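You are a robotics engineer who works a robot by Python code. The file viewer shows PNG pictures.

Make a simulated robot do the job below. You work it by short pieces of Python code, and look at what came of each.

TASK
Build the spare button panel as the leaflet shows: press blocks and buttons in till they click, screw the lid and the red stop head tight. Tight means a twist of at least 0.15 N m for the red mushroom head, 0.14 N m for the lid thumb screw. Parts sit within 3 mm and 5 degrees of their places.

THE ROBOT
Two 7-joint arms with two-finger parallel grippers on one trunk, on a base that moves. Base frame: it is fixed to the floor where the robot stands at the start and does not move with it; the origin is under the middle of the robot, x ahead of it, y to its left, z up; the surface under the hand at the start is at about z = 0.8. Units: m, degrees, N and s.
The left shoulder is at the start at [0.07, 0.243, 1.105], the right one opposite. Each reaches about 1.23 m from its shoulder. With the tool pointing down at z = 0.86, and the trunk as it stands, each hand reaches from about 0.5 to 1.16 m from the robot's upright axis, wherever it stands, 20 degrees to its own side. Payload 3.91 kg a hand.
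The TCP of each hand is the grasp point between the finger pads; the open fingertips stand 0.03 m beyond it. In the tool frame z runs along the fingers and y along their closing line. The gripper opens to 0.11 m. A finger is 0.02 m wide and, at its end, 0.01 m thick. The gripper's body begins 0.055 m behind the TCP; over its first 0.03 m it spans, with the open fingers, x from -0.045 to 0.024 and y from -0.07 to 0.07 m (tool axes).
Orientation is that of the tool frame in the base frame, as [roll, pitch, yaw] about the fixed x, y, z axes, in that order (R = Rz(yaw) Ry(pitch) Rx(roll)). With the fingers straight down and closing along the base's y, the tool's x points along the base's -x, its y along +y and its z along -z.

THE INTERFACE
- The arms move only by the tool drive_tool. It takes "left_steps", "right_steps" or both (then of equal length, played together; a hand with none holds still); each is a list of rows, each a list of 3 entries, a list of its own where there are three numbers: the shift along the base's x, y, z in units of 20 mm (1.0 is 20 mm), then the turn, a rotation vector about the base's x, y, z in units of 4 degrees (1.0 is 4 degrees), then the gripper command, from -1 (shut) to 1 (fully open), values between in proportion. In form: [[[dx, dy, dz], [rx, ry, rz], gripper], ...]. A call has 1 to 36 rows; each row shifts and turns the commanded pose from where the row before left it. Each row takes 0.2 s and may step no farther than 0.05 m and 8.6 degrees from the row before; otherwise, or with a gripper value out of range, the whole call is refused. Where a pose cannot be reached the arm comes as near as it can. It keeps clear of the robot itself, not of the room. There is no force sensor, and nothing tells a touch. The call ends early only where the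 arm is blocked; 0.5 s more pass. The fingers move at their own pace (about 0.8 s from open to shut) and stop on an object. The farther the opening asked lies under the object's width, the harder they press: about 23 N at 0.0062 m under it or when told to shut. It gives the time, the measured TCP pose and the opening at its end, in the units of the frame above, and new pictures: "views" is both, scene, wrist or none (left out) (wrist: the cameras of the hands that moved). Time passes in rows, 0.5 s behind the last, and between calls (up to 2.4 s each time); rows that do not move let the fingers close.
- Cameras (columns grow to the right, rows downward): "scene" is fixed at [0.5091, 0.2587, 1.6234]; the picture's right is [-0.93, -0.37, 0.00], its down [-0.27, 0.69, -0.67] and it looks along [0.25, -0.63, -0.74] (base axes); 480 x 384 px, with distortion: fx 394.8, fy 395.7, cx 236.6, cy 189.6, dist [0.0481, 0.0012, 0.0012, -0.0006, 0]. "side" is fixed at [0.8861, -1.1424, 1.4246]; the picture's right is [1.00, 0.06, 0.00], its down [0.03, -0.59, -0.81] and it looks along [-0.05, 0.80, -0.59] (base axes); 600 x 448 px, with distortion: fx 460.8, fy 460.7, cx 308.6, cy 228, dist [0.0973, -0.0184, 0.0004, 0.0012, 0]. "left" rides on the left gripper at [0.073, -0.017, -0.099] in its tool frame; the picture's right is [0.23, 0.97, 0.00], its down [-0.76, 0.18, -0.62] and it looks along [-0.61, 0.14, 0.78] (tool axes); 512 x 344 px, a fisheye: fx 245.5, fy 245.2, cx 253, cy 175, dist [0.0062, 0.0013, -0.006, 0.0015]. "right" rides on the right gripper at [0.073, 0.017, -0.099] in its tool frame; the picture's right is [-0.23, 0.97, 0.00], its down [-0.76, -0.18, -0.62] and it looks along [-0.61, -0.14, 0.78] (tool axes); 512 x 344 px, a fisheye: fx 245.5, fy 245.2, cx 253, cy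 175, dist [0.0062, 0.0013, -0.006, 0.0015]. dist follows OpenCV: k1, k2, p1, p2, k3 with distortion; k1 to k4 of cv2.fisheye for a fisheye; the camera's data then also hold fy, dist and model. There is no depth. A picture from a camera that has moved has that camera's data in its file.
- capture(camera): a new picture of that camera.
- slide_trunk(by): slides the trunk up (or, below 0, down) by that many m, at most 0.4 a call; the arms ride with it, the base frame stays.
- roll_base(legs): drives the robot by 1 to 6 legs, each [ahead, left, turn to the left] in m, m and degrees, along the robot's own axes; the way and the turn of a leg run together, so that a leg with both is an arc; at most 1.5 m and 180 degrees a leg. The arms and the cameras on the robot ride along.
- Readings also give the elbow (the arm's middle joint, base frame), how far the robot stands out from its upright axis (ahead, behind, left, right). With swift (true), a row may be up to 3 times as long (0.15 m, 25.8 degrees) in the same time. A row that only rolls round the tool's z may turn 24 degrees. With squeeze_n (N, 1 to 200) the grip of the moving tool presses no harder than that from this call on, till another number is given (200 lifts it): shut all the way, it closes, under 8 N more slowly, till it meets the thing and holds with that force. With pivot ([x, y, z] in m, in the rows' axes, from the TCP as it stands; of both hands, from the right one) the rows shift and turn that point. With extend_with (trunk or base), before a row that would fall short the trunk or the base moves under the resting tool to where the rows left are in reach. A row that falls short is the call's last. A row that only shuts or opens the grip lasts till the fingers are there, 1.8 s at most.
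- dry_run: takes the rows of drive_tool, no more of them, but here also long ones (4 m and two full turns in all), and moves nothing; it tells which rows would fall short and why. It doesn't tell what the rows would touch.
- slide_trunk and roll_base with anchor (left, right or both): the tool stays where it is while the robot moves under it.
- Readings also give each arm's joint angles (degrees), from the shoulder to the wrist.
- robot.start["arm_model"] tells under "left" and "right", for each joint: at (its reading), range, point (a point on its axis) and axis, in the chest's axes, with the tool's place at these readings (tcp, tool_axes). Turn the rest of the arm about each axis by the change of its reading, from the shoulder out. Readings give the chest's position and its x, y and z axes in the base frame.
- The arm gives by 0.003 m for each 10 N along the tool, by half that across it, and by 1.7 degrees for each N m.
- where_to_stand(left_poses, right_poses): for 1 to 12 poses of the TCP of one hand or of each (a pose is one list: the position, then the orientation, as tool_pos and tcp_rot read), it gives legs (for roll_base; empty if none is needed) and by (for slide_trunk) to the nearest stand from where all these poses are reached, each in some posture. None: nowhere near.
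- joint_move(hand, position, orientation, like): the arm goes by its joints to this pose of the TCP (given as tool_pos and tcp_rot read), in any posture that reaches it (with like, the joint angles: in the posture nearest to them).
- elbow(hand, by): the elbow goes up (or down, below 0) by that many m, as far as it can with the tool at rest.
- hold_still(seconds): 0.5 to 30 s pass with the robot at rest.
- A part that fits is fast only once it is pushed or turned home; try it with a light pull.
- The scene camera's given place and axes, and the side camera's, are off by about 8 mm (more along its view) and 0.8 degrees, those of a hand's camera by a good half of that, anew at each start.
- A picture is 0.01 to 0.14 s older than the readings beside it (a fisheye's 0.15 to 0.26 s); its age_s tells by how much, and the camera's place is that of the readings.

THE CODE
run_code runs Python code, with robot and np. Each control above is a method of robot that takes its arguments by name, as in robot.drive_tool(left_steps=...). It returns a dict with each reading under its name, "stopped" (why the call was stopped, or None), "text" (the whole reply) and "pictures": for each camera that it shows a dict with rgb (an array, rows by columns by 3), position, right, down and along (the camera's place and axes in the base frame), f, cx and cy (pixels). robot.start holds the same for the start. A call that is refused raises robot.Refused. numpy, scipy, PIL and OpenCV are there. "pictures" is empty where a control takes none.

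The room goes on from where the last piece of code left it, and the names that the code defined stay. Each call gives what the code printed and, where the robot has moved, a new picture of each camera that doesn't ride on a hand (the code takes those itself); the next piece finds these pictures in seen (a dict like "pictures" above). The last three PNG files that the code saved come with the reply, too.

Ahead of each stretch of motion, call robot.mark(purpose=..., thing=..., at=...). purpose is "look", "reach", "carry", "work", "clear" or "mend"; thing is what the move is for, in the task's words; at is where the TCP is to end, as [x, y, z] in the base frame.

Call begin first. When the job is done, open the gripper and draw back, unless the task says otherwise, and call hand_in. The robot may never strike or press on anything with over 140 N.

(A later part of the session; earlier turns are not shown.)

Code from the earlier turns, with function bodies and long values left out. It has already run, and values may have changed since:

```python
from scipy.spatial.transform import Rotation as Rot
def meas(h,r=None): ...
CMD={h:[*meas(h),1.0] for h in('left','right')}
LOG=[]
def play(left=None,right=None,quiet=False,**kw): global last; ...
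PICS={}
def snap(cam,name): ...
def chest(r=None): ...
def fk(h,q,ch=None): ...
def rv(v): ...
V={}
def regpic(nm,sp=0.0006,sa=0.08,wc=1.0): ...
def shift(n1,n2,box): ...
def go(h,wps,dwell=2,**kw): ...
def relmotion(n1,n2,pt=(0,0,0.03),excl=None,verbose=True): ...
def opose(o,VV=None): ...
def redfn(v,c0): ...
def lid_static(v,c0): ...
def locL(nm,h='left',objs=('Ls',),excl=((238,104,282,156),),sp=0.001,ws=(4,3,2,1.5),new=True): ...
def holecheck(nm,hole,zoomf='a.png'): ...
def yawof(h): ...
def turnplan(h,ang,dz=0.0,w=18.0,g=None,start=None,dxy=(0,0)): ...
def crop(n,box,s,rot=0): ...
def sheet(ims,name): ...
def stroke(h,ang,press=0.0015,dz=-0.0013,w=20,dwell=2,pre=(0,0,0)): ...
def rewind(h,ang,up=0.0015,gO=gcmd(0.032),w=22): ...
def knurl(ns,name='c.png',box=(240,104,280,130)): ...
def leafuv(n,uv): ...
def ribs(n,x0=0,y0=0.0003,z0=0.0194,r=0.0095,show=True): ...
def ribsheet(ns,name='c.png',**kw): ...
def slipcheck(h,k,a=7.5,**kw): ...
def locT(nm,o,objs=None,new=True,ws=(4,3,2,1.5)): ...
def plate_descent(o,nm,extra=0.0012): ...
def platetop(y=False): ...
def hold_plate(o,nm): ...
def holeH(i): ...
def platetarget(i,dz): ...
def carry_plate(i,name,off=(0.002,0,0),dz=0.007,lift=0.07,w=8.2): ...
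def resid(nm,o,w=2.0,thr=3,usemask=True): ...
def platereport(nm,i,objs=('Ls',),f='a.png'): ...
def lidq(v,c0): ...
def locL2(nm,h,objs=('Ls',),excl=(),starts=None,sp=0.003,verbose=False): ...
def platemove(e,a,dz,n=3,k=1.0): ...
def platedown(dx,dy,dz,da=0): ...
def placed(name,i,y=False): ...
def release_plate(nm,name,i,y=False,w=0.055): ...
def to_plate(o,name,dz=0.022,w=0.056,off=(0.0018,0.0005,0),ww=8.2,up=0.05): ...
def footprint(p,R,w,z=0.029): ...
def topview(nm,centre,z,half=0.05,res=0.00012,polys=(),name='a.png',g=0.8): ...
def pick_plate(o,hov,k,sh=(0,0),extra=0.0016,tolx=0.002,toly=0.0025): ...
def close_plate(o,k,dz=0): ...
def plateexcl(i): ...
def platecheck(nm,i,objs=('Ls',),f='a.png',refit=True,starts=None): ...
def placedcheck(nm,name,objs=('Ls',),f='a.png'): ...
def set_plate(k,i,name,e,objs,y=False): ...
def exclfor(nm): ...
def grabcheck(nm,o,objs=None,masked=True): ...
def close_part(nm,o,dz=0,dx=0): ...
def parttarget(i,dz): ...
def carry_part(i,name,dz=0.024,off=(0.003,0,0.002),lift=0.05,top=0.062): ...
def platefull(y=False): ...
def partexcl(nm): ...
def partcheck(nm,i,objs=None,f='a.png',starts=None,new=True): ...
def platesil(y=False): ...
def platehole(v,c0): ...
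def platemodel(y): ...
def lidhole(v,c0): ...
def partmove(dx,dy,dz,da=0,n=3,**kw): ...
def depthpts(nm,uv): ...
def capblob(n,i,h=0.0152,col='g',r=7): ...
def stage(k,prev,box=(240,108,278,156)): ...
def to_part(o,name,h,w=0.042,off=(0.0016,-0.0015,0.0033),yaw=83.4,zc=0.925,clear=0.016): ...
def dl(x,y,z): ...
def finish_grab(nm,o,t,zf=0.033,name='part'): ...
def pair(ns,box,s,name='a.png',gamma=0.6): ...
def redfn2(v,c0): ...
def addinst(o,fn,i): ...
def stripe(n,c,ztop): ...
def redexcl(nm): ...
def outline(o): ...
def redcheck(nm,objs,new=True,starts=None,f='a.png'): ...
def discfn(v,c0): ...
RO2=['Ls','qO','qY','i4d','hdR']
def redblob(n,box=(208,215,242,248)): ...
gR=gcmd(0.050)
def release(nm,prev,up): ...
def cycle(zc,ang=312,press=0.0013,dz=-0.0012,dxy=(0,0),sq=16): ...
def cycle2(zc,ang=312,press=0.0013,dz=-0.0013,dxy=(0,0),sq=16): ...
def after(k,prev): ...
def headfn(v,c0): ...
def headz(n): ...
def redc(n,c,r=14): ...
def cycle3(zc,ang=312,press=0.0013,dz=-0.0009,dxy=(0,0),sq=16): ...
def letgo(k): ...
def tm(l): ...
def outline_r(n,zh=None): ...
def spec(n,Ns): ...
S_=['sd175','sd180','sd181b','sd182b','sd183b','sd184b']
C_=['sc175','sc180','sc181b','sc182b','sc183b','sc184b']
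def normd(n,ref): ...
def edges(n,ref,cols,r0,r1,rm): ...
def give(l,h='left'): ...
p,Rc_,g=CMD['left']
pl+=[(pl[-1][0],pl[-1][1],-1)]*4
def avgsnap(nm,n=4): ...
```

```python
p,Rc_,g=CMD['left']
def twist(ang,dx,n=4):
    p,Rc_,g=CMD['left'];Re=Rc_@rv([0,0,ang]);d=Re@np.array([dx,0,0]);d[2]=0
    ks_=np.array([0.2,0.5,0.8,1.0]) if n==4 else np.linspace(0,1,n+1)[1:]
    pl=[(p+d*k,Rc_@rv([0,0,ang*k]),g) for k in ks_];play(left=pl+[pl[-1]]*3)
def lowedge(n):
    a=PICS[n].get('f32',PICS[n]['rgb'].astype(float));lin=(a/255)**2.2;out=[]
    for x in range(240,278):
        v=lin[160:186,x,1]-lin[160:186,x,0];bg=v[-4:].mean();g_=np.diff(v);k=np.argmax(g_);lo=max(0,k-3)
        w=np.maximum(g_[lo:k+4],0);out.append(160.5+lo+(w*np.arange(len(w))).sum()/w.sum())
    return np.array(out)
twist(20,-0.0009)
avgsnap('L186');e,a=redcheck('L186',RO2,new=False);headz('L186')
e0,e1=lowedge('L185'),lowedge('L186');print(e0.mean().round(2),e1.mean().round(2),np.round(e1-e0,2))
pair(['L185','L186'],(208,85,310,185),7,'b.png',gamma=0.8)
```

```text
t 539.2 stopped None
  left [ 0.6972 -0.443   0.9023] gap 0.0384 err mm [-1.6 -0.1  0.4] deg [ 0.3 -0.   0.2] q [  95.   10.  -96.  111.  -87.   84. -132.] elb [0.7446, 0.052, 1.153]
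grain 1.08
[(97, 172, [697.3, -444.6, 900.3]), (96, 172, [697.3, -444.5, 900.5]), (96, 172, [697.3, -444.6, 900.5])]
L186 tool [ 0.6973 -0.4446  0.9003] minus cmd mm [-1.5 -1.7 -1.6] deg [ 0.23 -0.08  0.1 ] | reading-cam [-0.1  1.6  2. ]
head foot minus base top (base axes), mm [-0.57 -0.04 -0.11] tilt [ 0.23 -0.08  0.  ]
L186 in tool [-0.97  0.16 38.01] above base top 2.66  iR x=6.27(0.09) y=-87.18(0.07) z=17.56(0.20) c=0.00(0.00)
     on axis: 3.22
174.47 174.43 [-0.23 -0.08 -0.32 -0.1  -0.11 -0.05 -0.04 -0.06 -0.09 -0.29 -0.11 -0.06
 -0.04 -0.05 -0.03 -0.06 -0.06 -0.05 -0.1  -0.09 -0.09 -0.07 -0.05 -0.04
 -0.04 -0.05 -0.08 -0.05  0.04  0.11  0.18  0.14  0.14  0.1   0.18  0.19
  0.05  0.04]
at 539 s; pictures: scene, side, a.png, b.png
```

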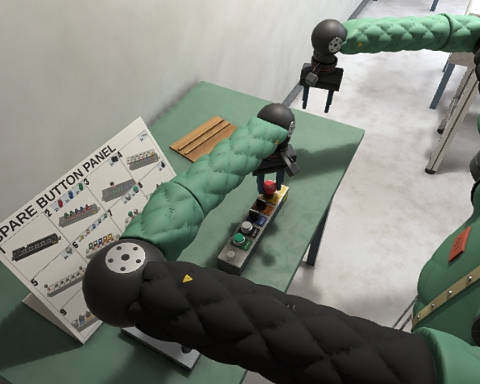

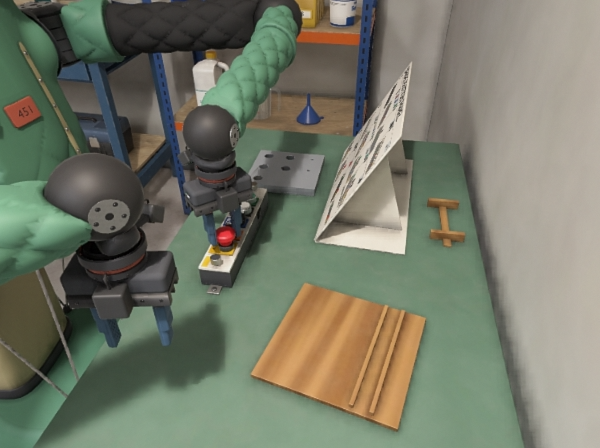

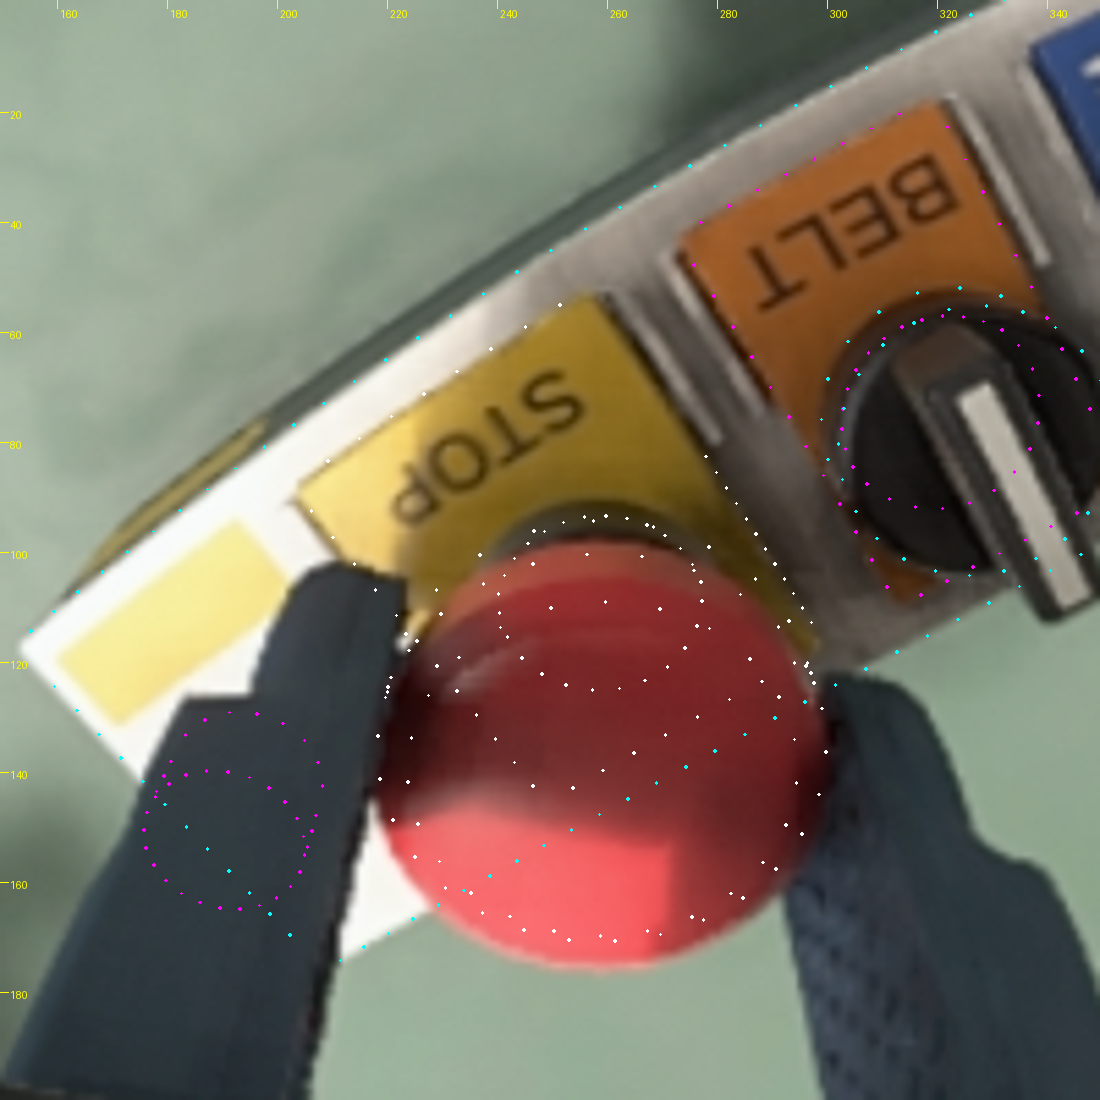

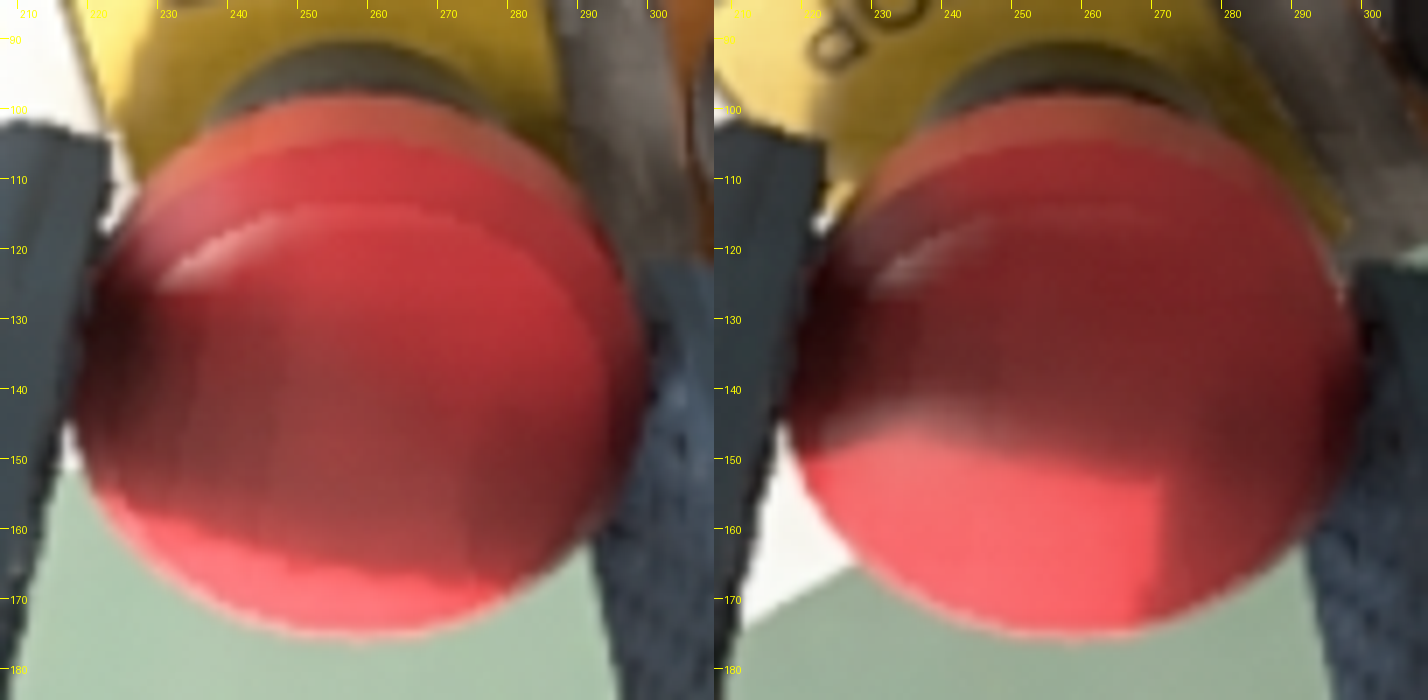

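```python
def twist2(ang,dx,sq,dz=0.0):
    p,Rc_,g=CMD['left'];d=Rc_@np.array([dx,0,0]);d[2]=dz
    pl=[(p+d,Rc_,g)]+[(p+d,Rc_@rv([0,0,ang*k]),g) for k in(0.25,0.65,1.0)];play(left=pl+[pl[-1]]*3,squeeze_n=sq)
twist2(10,0.0005,11)
avgsnap('L187');e,a=redcheck('L187',RO2,new=False);headz('L187')
e2=lowedge('L187');print(e1.mean().round(2),e2.mean().round(2),np.round(e2-e1,2))
pair(['L186','L187'],(208,85,310,185),7,'b.png',gamma=0.8)
```

```text
t 540.7 stopped None
  left [ 0.6972 -0.443   0.9023] gap 0.0387 err mm [-1.3 -0.5  0.4] deg [0.2 0.1 0.4] q [  95.   10.  -96.  111.  -87.   84. -142.] elb [0.7455, 0.0555, 1.1511]
grain 3.37
[(90, 164, [697.3, -444.4, 900.6]), (89, 164, [697.3, -444.4, 900.6]), (88, 163, [697.3, -444.3, 900.6])]
L187 tool [ 0.6973 -0.4444  0.9006] minus cmd mm [-1.2 -1.9 -1.3] deg [0.11 0.08 0.45] | reading-cam [-0.1  1.4  1.7]
head foot minus base top (base axes), mm [-0.64  0.05  0.22] tilt [ 0.11  0.08 -0.  ]
L187 in tool [-1.05  0.27 38.26] above base top 2.73  iR x=6.18(0.08) y=-87.22(0.08) z=17.63(0.20) c=0.00(0.00)
     on axis: 3.55
174.43 174.52 [-0.07 -0.05 -0.02 -0.04 -0.06 -0.03 -0.04 -0.04 -0.02 -0.03 -0.01  0.01
  0.02  0.02  0.03  0.03  0.03  0.02  0.07  0.08  0.16  0.28  0.32  0.3
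  0.27  0.24  0.22  0.19  0.14  0.15  0.18  0.2   0.17  0.13  0.12  0.18
  0.08  0.09]
at 541 s; pictures: scene, side, a.png, b.png
```

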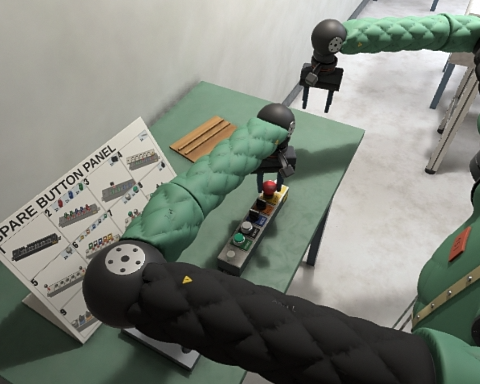

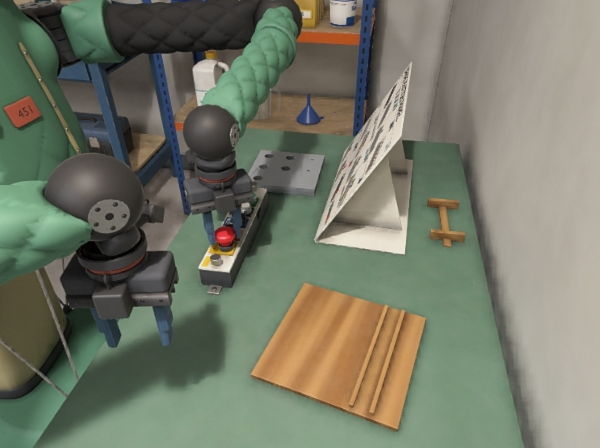

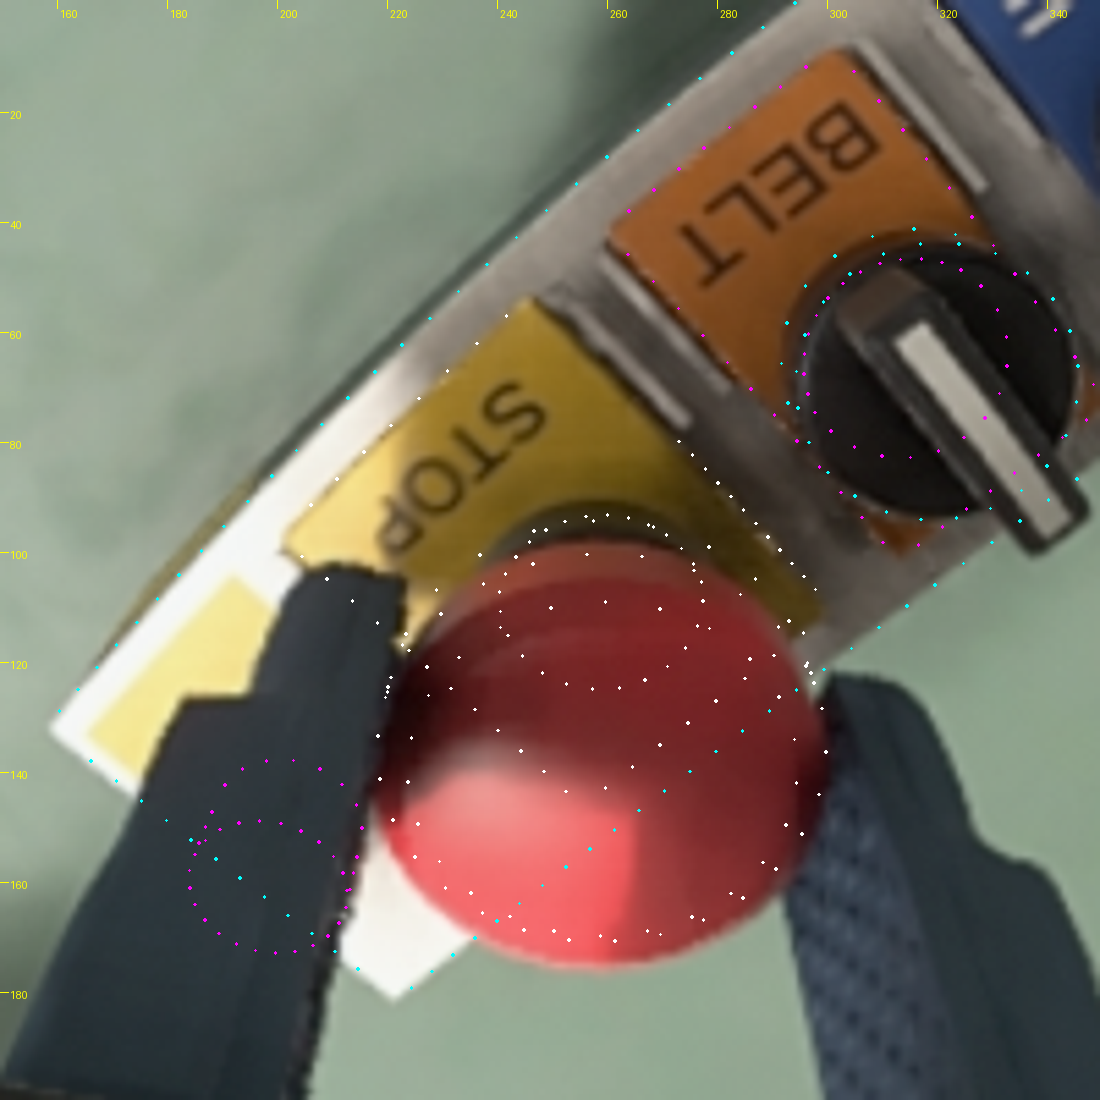

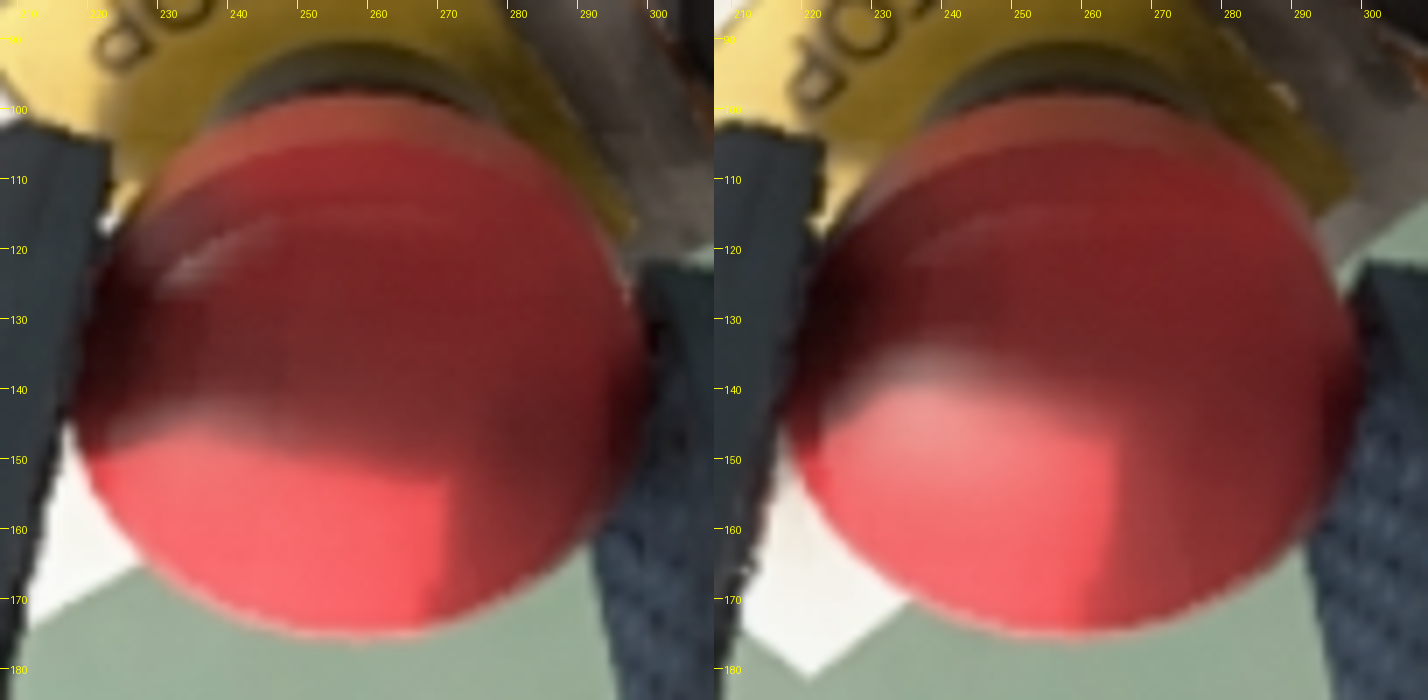

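```python
p,Rc_,g=CMD['left'];pl=[(p,Rc_@rv([0,0,12*k]),g) for k in(0.2,0.55,0.85,1.0)];play(left=pl+[pl[-1]]*3)
avgsnap('L188');e,a=redcheck('L188',RO2,new=False);headz('L188')
e3=lowedge('L188');print(e2.mean().round(2),e3.mean().round(2),np.round(e3-e2,2))
pair(['L187','L188'],(208,85,310,185),7,'b.png',gamma=0.8)
```

```text
t 542.2 stopped None
  left [ 0.6972 -0.4426  0.9023] gap 0.0387 err mm [-1.3 -0.1  0.4] deg [ 0.  -0.1  0.2] q [  95.   10.  -96.  111.  -87.   83. -154.] elb [0.7476, 0.053, 1.1533]
grain 1.53
[(70, 156, [697.2, -444.0, 900.7]), (69, 156, [697.2, -444.0, 900.7]), (69, 156, [697.2, -444.0, 900.7])]
L188 tool [ 0.6972 -0.444   0.9007] minus cmd mm [-1.3 -1.5 -1.2] deg [ 0.03 -0.07  0.24] | reading-cam [-0.   1.4  1.6]
head foot minus base top (base axes), mm [-0.55  0.42  0.28] tilt [ 0.03 -0.07 -0.  ]
L188 in tool [-0.88  0.15 38.  ] above base top 3.05  iR x=5.81(0.08) y=-86.88(0.09) z=17.95(0.19) c=0.00(0.00)
     on axis: 3.85
174.52 174.68 [-0.07 -0.16 -0.   -0.33 -0.28  0.22  0.19  0.27  0.08  0.25  0.05  0.06
  0.09  0.09  0.09  0.12  0.18  0.2   0.18  0.21  0.25  0.19  0.17  0.2
  0.26  0.33  0.48  0.5   0.23  0.27  0.22  0.29  0.31  0.44  0.18  0.17
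  0.08  0.14]
at 542 s; pictures: scene, side, a.png, b.png
```

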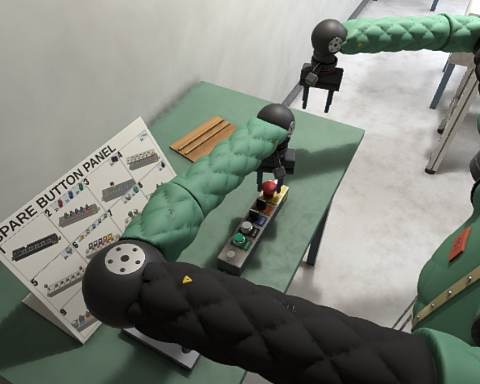

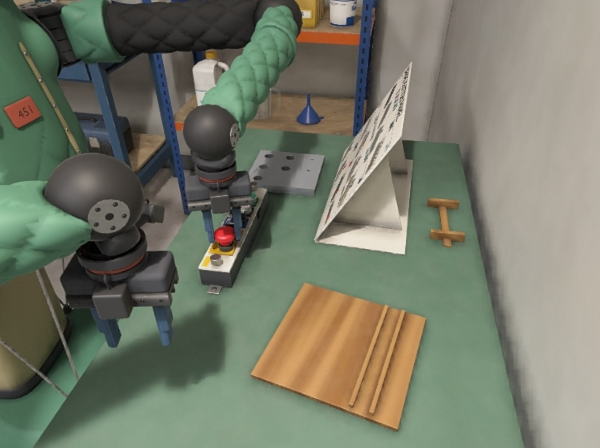

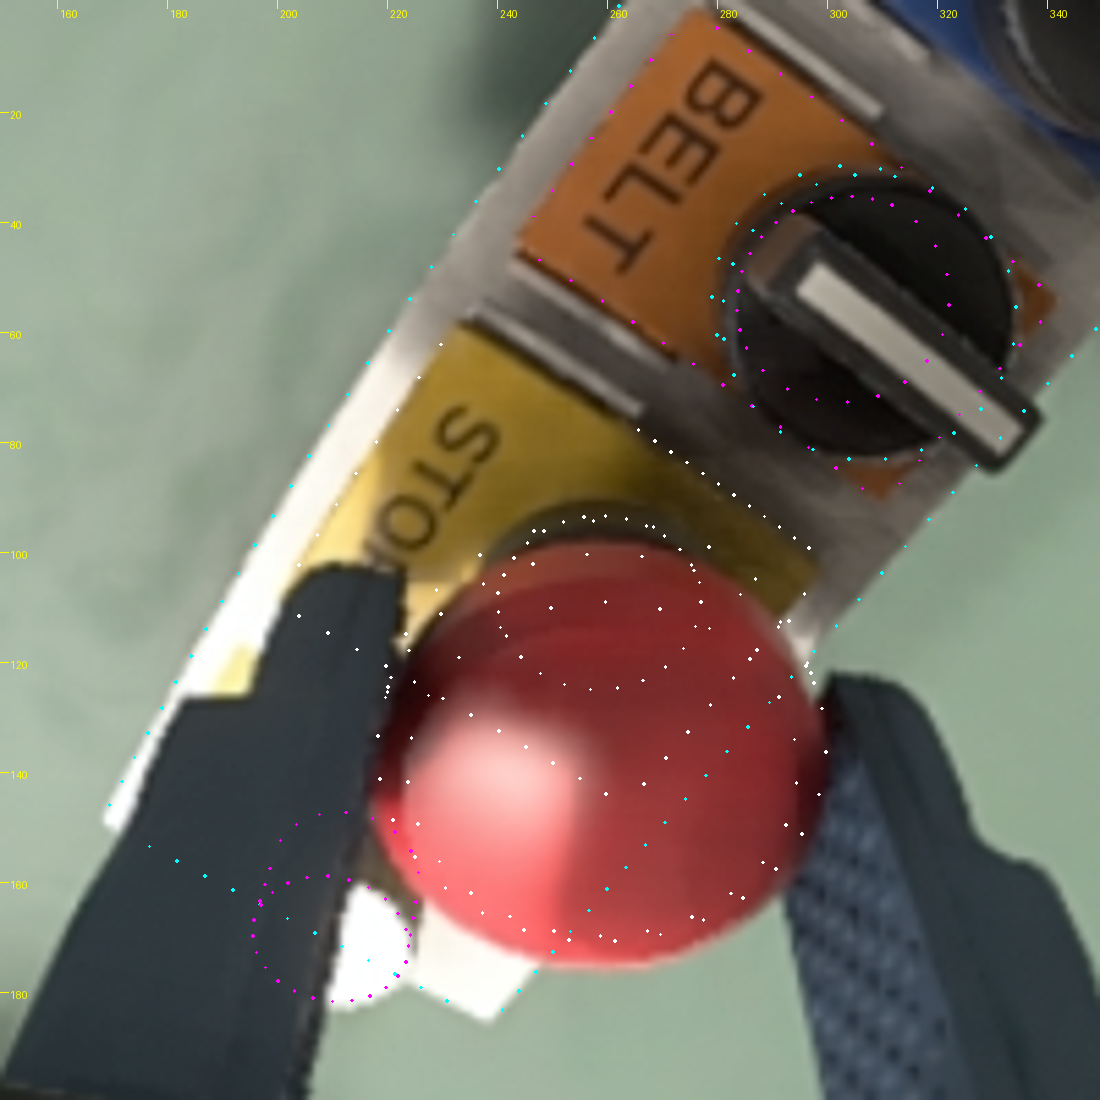

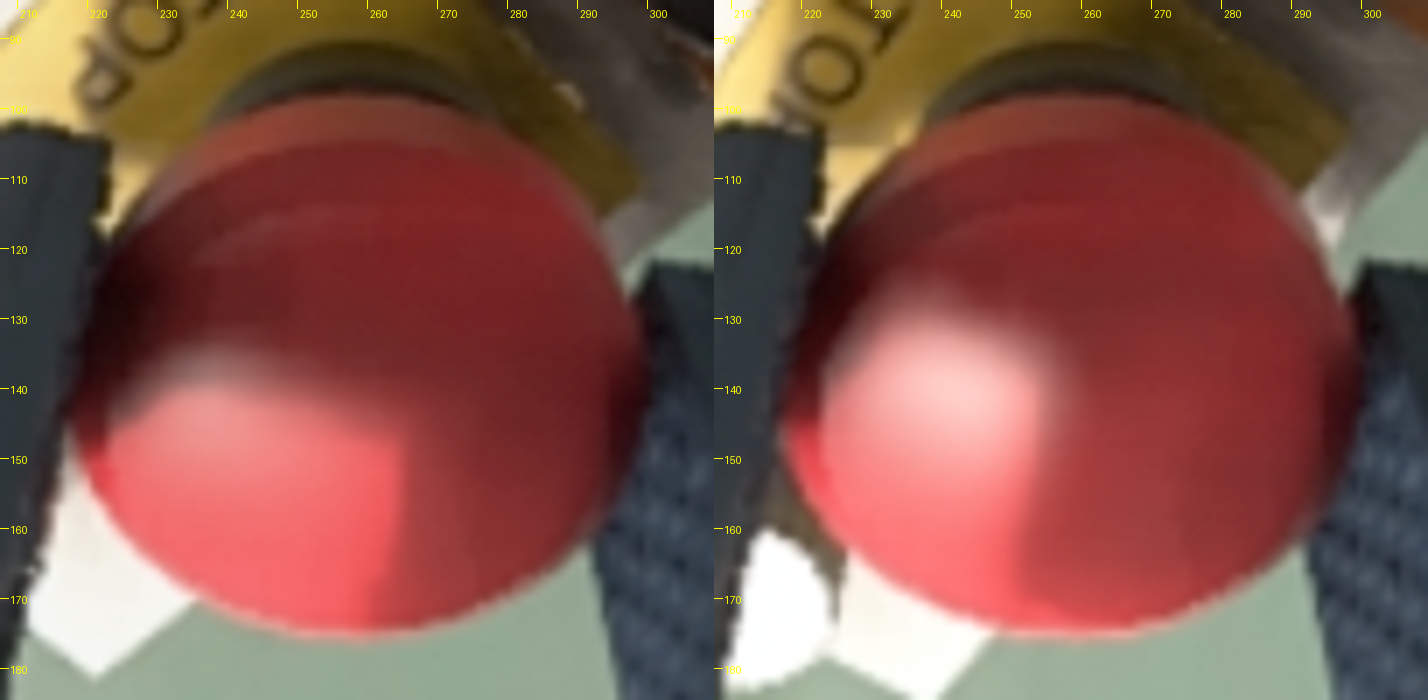

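```python
snap('side','sd188')
p,Rc_,g=CMD['left'];pl=[(p+[0,0,0.0022*k],Rc_,g) for k in(0.3,0.7,1.0)];play(left=pl+[pl[-1]]*3,squeeze_n=16)
avgsnap('L189');snap('side','sd189');x=relmotion('L188','L189',excl=[(170,85,330,200)])
e4=lowedge('L189');print(e3.mean().round(2),e4.mean().round(2))
print(redc('sd188',(224,234)),redc('sd189',(224,234)),shift('sd188','sd189',(190,135,245,205)))
```

```text
t 543.5 stopped None
  left [ 0.6969 -0.4429  0.9029] gap 0.0387 err mm [-1.6 -0.4 -1.2] deg [ 0.2 -0.1 -0.2] q [  96.   10.  -96.  111.  -87.   84. -154.] elb [0.7442, 0.0574, 1.1529]
grain 2.35
rel L188 L189 mm [-0.24 -0.07  1.61] deg [ 0.23 -0.14 -0.46] n 70 med 0.157
174.68 174.7
[224.71 235.35 379.34] [224.43 234.74 380.75] (0.9806, array([-0.3917, -0.6887], dtype=float32))
at 544 s; pictures: scene, side
```

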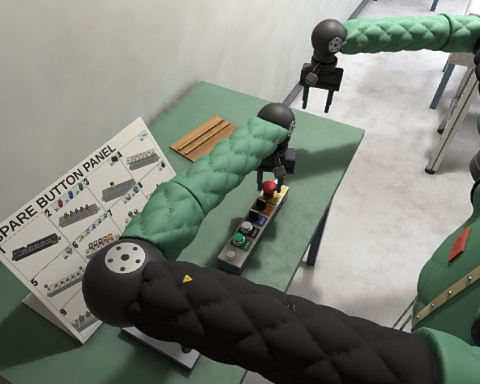

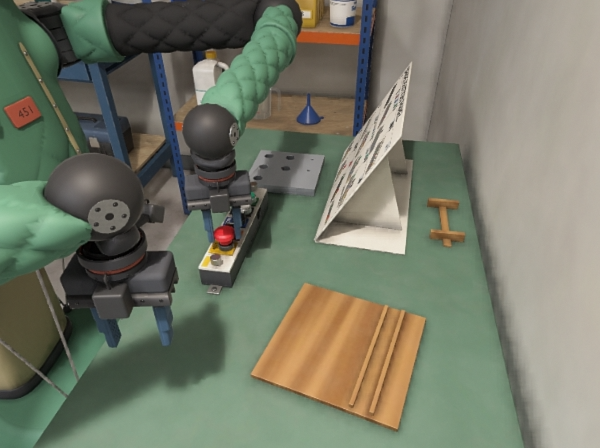

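```python
def avgfix(camn,nm,n=6):
    A=[snap(camn,nm)['rgb'].astype(float) for i in range(n)];PICS[nm]['rgb']=np.mean(A,0).round().astype(np.uint8)
avgfix('side','sd189');avgfix('scene','sc189')
pair(['sd168','sd174','sd184b','sd188','sd189'],(208,220,242,260),9,'a.png',gamma=0.65)
pair(['L188','L189'],(222,78,296,118),10,'b.png',gamma=0.5)
for n in ['sd168','sd171','sd174','sd180','sd182b','sd183b','sd184b','sd188','sd189']:
    a=normd(n,'sd175')**(1/2.2)*255;print(n,np.round(a[242:256,222:229,1].mean(1)).astype(int).tolist())
```

```text
sd168 [146, 144, 131, 86, 89, 114, 71, 61, 58, 84, 165, 164, 129, 158]
sd171 [132, 137, 127, 83, 85, 105, 74, 65, 62, 89, 173, 173, 136, 170]
sd174 [40, 52, 82, 42, 50, 94, 75, 66, 62, 80, 157, 158, 132, 167]
sd180 [32, 41, 45, 32, 47, 94, 71, 62, 58, 78, 164, 166, 137, 151]
sd182b [36, 33, 42, 36, 36, 83, 74, 65, 60, 73, 154, 162, 134, 152]
sd183b [38, 31, 40, 37, 38, 88, 73, 65, 60, 77, 157, 161, 136, 152]
sd184b [41, 34, 41, 38, 33, 83, 72, 63, 59, 73, 154, 162, 135, 158]
sd188 [38, 30, 38, 36, 30, 79, 74, 66, 61, 73, 149, 160, 140, 165]
sd189 [32, 37, 41, 18, 58, 89, 66, 61, 63, 104, 131, 136, 134, 162]
at 544 s; pictures: a.png, b.png
```

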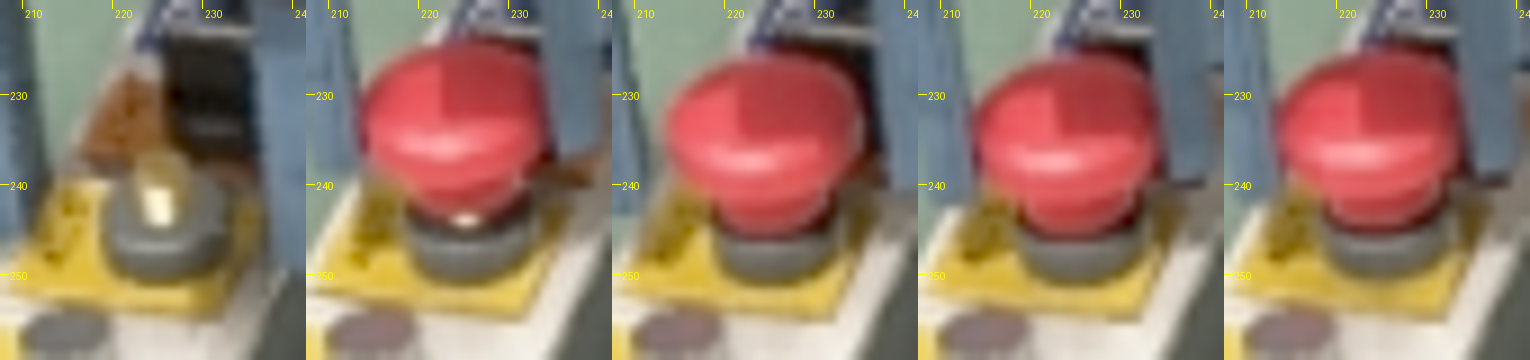

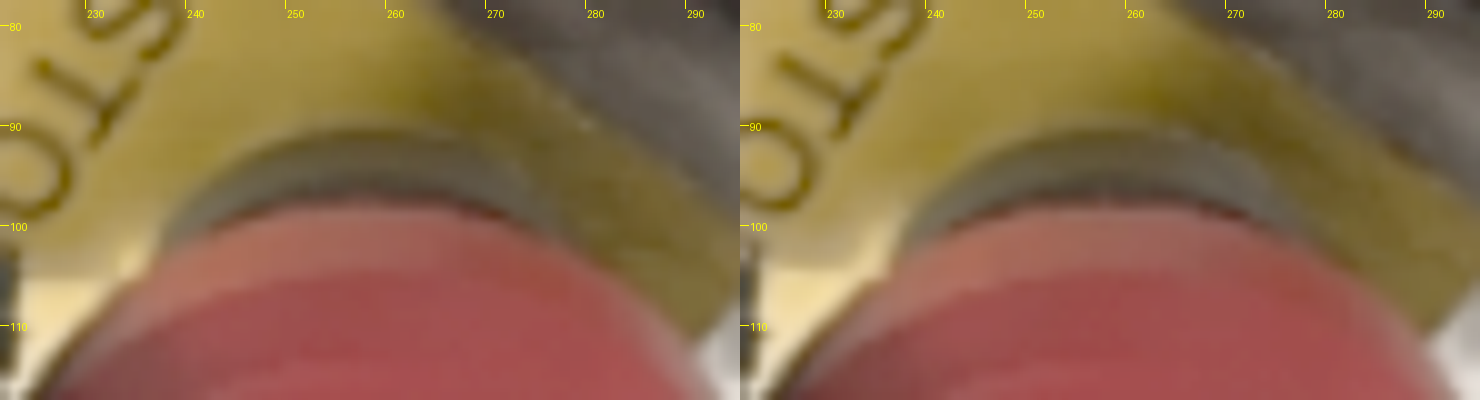

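```python
p,Rc_,g=CMD['left'];pSeat=p.copy()
robot.mark(purpose='mend',thing='stop base',at=[float(p[0]),float(p[1]),0.915])
d=np.array([-0.0006,0.0002,0.0125])
pl=[(p+d*k,Rc_,g) for k in(0.15,0.45,0.8,1.0)];play(left=pl+[pl[-1]]*2,squeeze_n=200)
V['Ah.x']=-0.00095;V['Ah.y']=0.00018;V['Ah.z']=0.038
avgsnap('L190');avgfix('side','sd190');e,a=redcheck('L190',RO2,new=False)
pair(['sd188','sd190'],(205,212,245,260),13,'b.png',gamma=0.65)
```

```text
t 544.8 stopped None
  left [ 0.6957 -0.4428  0.9172] gap 0.0382 err mm [-2.2 -0.5  0.6] deg [-0.2 -0.1 -0.2] q [  96.   10.  -95.  111.  -86.   84. -154.] elb [0.7455, 0.0548, 1.1567]
grain 2.25
[(73, 169, [697.3, -444.4, 916.2]), (73, 169, [697.3, -444.4, 916.2]), (69, 169, [697.3, -444.3, 916.2])]
L190 tool [ 0.6973 -0.4444  0.9162] minus cmd mm [-0.6 -2.1 -0.4] deg [-0.22 -0.16 -0.2 ] | reading-cam [-1.6  1.6  1. ]
head foot minus base top (base axes), mm [-0.08 -1.36 18.55] tilt [-0.22 -0.16 -0.  ]
at 545 s; pictures: scene, side, a.png, b.png
```

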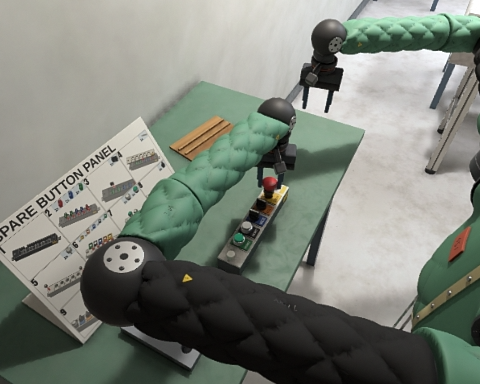

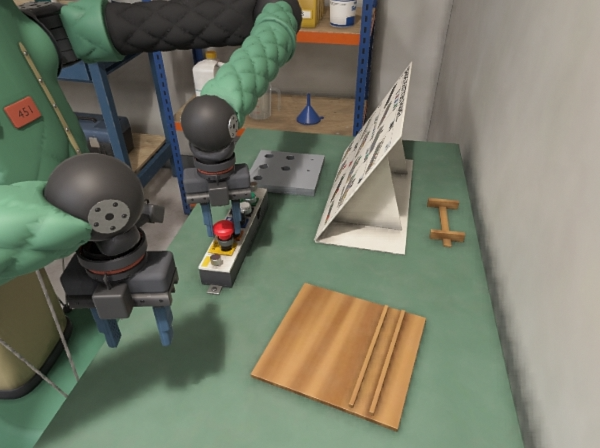

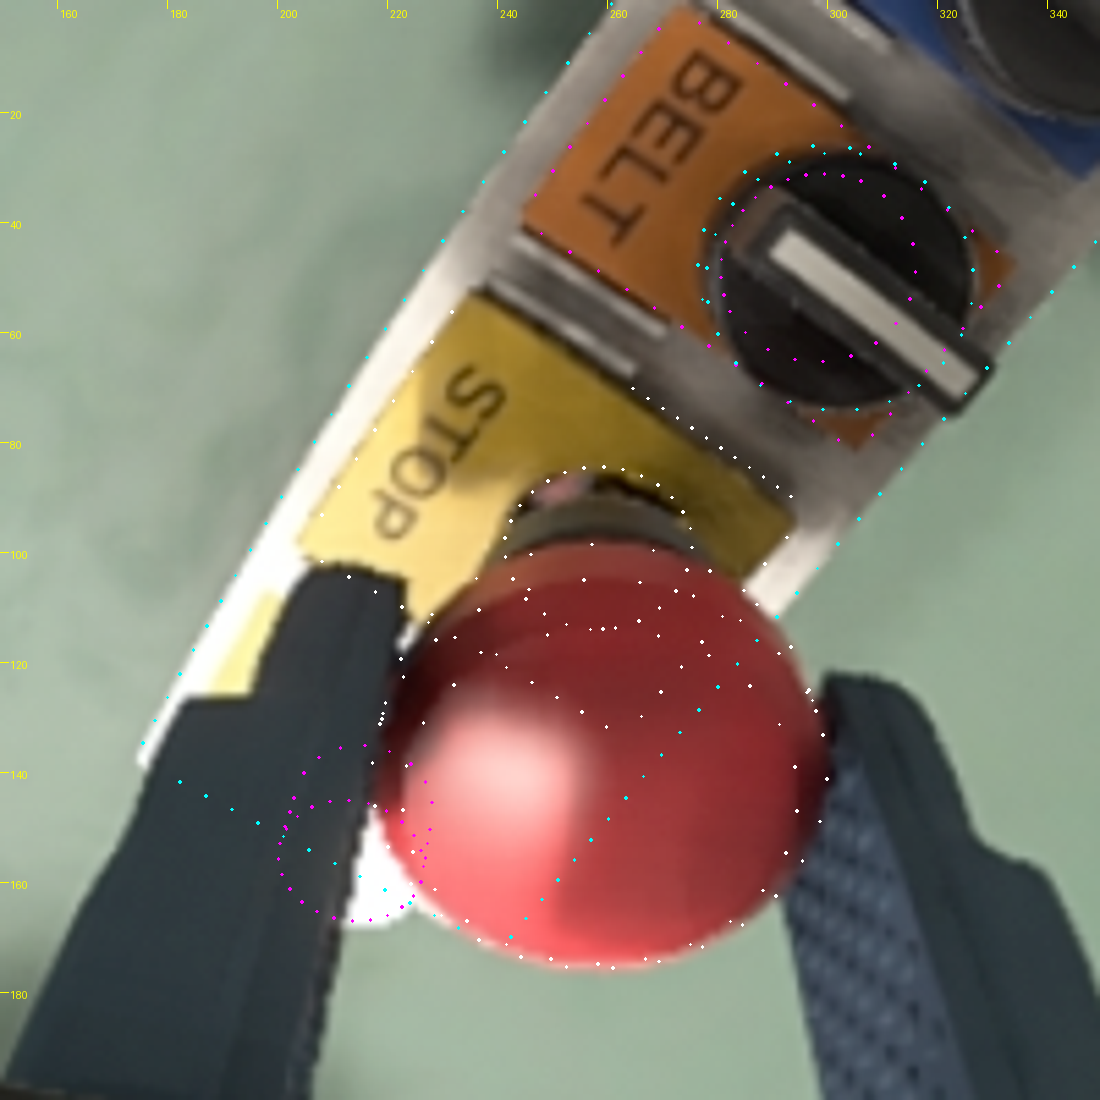

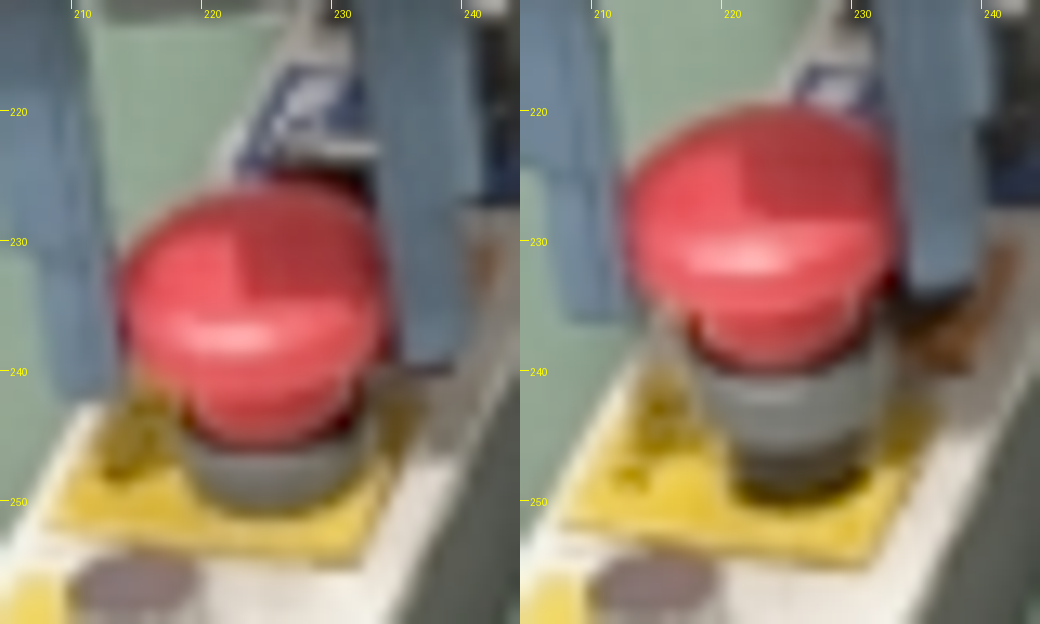

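```python
p,Rc_,g=CMD['left'];print(p)
robot.mark(purpose='mend',thing='stop base',at=[float(p[0]),float(p[1]),0.9005])
d=np.array([0.0001,0.0007,0])
pl=[(p+d+[0,0,z],Rc_,g) for z in(-0.0015,-0.0035,-0.0055,-0.0075,-0.0095,-0.0115)];play(left=pl+[pl[-1]]*2)
avgsnap('L191');avgfix('side','sd191');e,a=redcheck('L191',RO2,new=False);print(lowedge('L190').mean(),lowedge('L191').mean())
pair(['sd188','sd191'],(205,212,245,260),13,'b.png',gamma=0.65)
```

```text
[ 0.6979 -0.4423  0.9166]
t 546.5 stopped None
  left [ 0.6975 -0.443   0.9056] gap 0.0382 err mm [-0.5 -1.4  0.5] deg [-0.1 -0.1 -0.2] q [  96.   10.  -96.  111.  -87.   84. -154.] elb [0.7483, 0.0553, 1.1544]
grain 1.85
[(64, 155, [697.1, -443.9, 905.0]), (64, 155, [697.1, -443.9, 905.0]), (64, 155, [697.2, -443.8, 904.9])]
L191 tool [ 0.6971 -0.4439  0.905 ] minus cmd mm [-0.9 -2.3 -0.1] deg [-0.18 -0.14 -0.13] | reading-cam [0.4 0.9 0.6]
head foot minus base top (base axes), mm [-0.31 -0.78  7.38] tilt [-0.18 -0.14  0.  ]
174.57166064072294 174.63848285901577
at 547 s; pictures: scene, side, a.png, b.png
```

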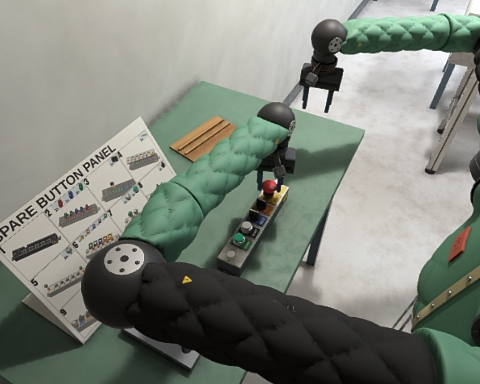

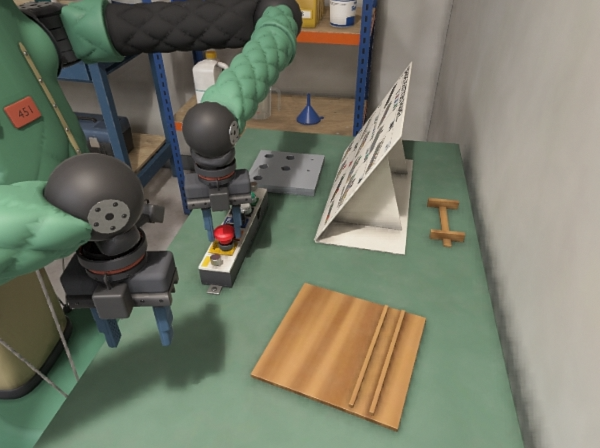

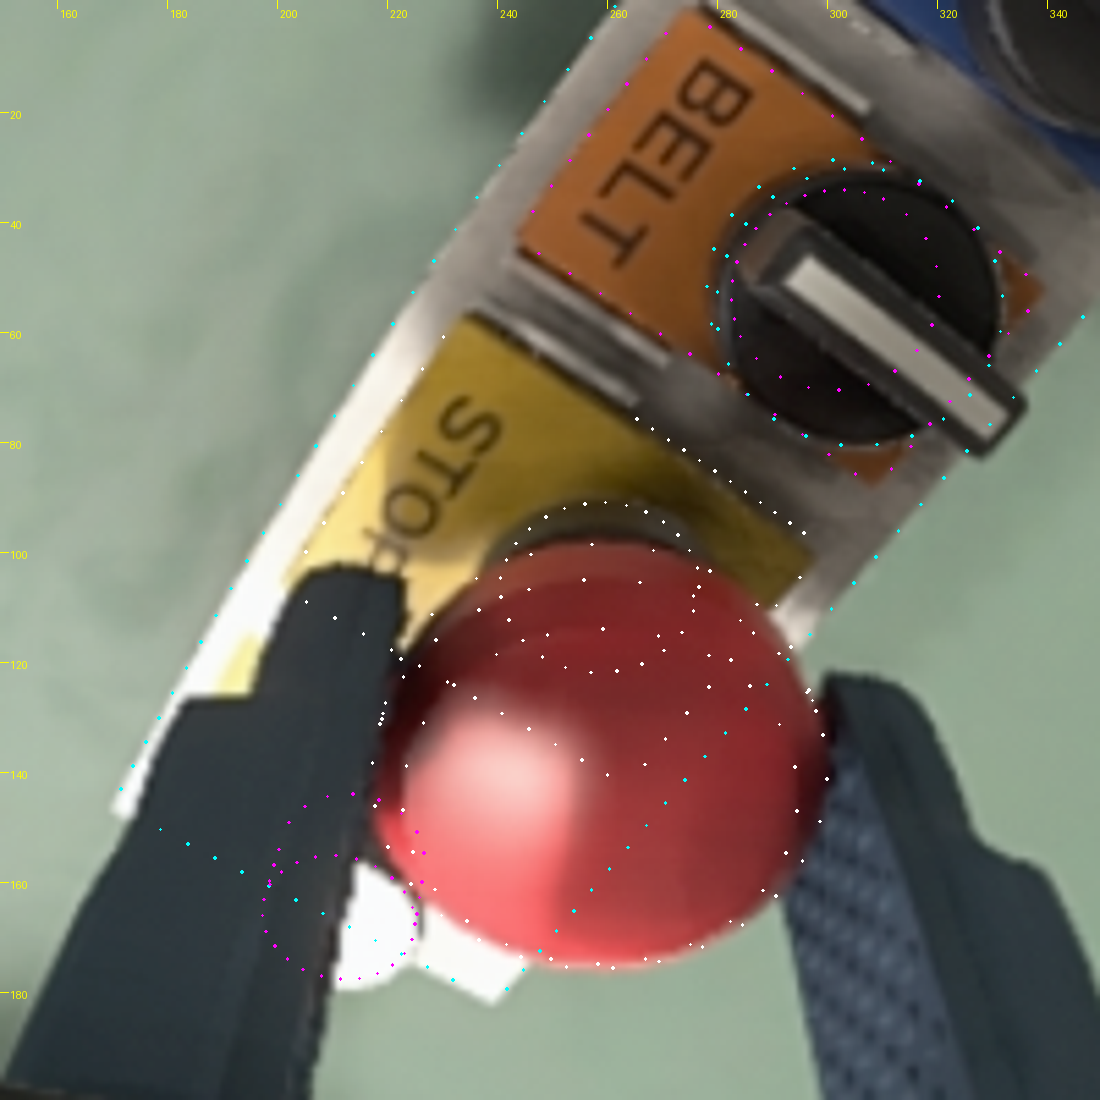

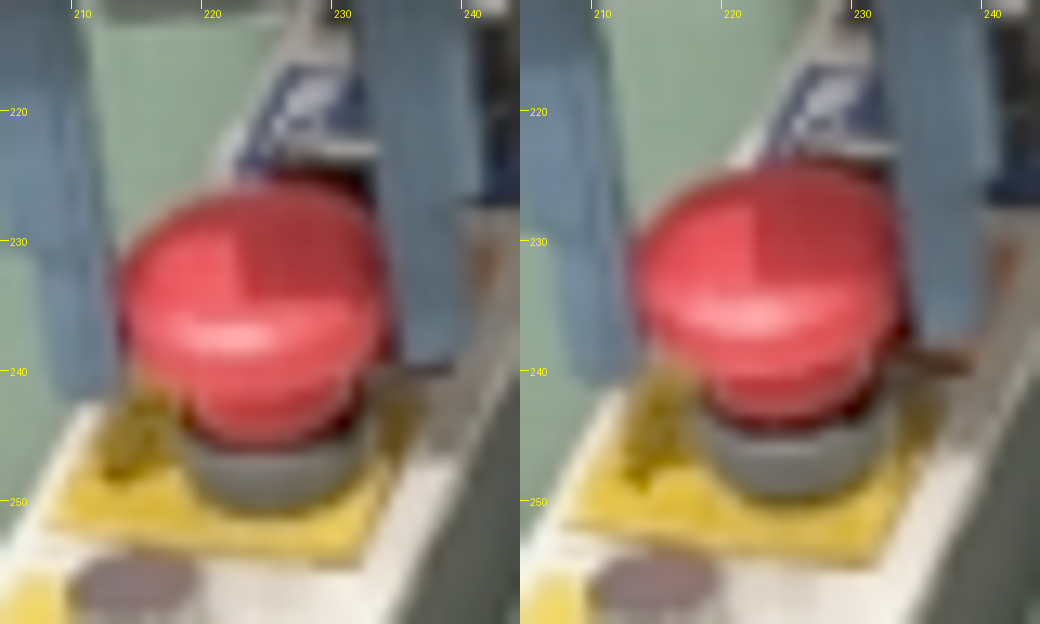

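```python
p,Rc_,g=CMD['left']
robot.mark(purpose='mend',thing='stop base',at=[float(p[0]),float(p[1]),0.9005])
go('left',[(np.r_[p[:2]+[0.0002,0.0003],0.8932],None,None)],n=7)
avgsnap('L192');avgfix('side','sd192');e,a=redcheck('L192',RO2,new=False);print(lowedge('L191').mean(),lowedge('L192').mean())
print([redc(n,(224,234)) for n in('sd188','sd191','sd192')])
for n in ['sd171','sd180','sd188','sd192']:
    a=normd(n,'sd175')**(1/2.2)*255;print(n,np.round(a[242:256,222:229,1].mean(1)).astype(int).tolist())
```

```text
t 548.4 stopped None
  left [ 0.6968 -0.4409  0.9003] gap 0.0382 err mm [-1.4  0.4  7.1] deg [-0.4 -0.3 -0.3] q [  95.   10.  -96.  111.  -88.   83. -154.] elb [0.7432, 0.0571, 1.1472]
grain 1.73
[(71, 156, [696.9, -443.4, 899.8]), (71, 158, [696.9, -443.5, 899.6]), (71, 158, [696.9, -443.5, 899.6])]
L192 tool [ 0.6969 -0.4434  0.8998] minus cmd mm [-1.3 -2.1  6.6] deg [-0.3  -0.33 -0.28] | reading-cam [-0.1  2.5  0.5]
head foot minus base top (base axes), mm [-0.41 -0.38  2.16] tilt [-0.3  -0.32  0.  ]
174.63848285901577 174.8454619371882
[array([224.71, 235.35, 379.34]), array([224.43, 233.98, 380.56]), array([224.61, 235.3 , 379.43])]
sd171 [132, 137, 127, 83, 85, 105, 74, 65, 62, 89, 173, 173, 136, 170]
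sd180 [32, 41, 45, 32, 47, 94, 71, 62, 58, 78, 164, 166, 137, 151]
sd188 [38, 30, 38, 36, 30, 79, 74, 66, 61, 73, 149, 160, 140, 165]
sd192 [39, 30, 37, 36, 33, 82, 70, 61, 57, 72, 151, 160, 139, 156]
at 548 s; pictures: scene, side, a.png
```

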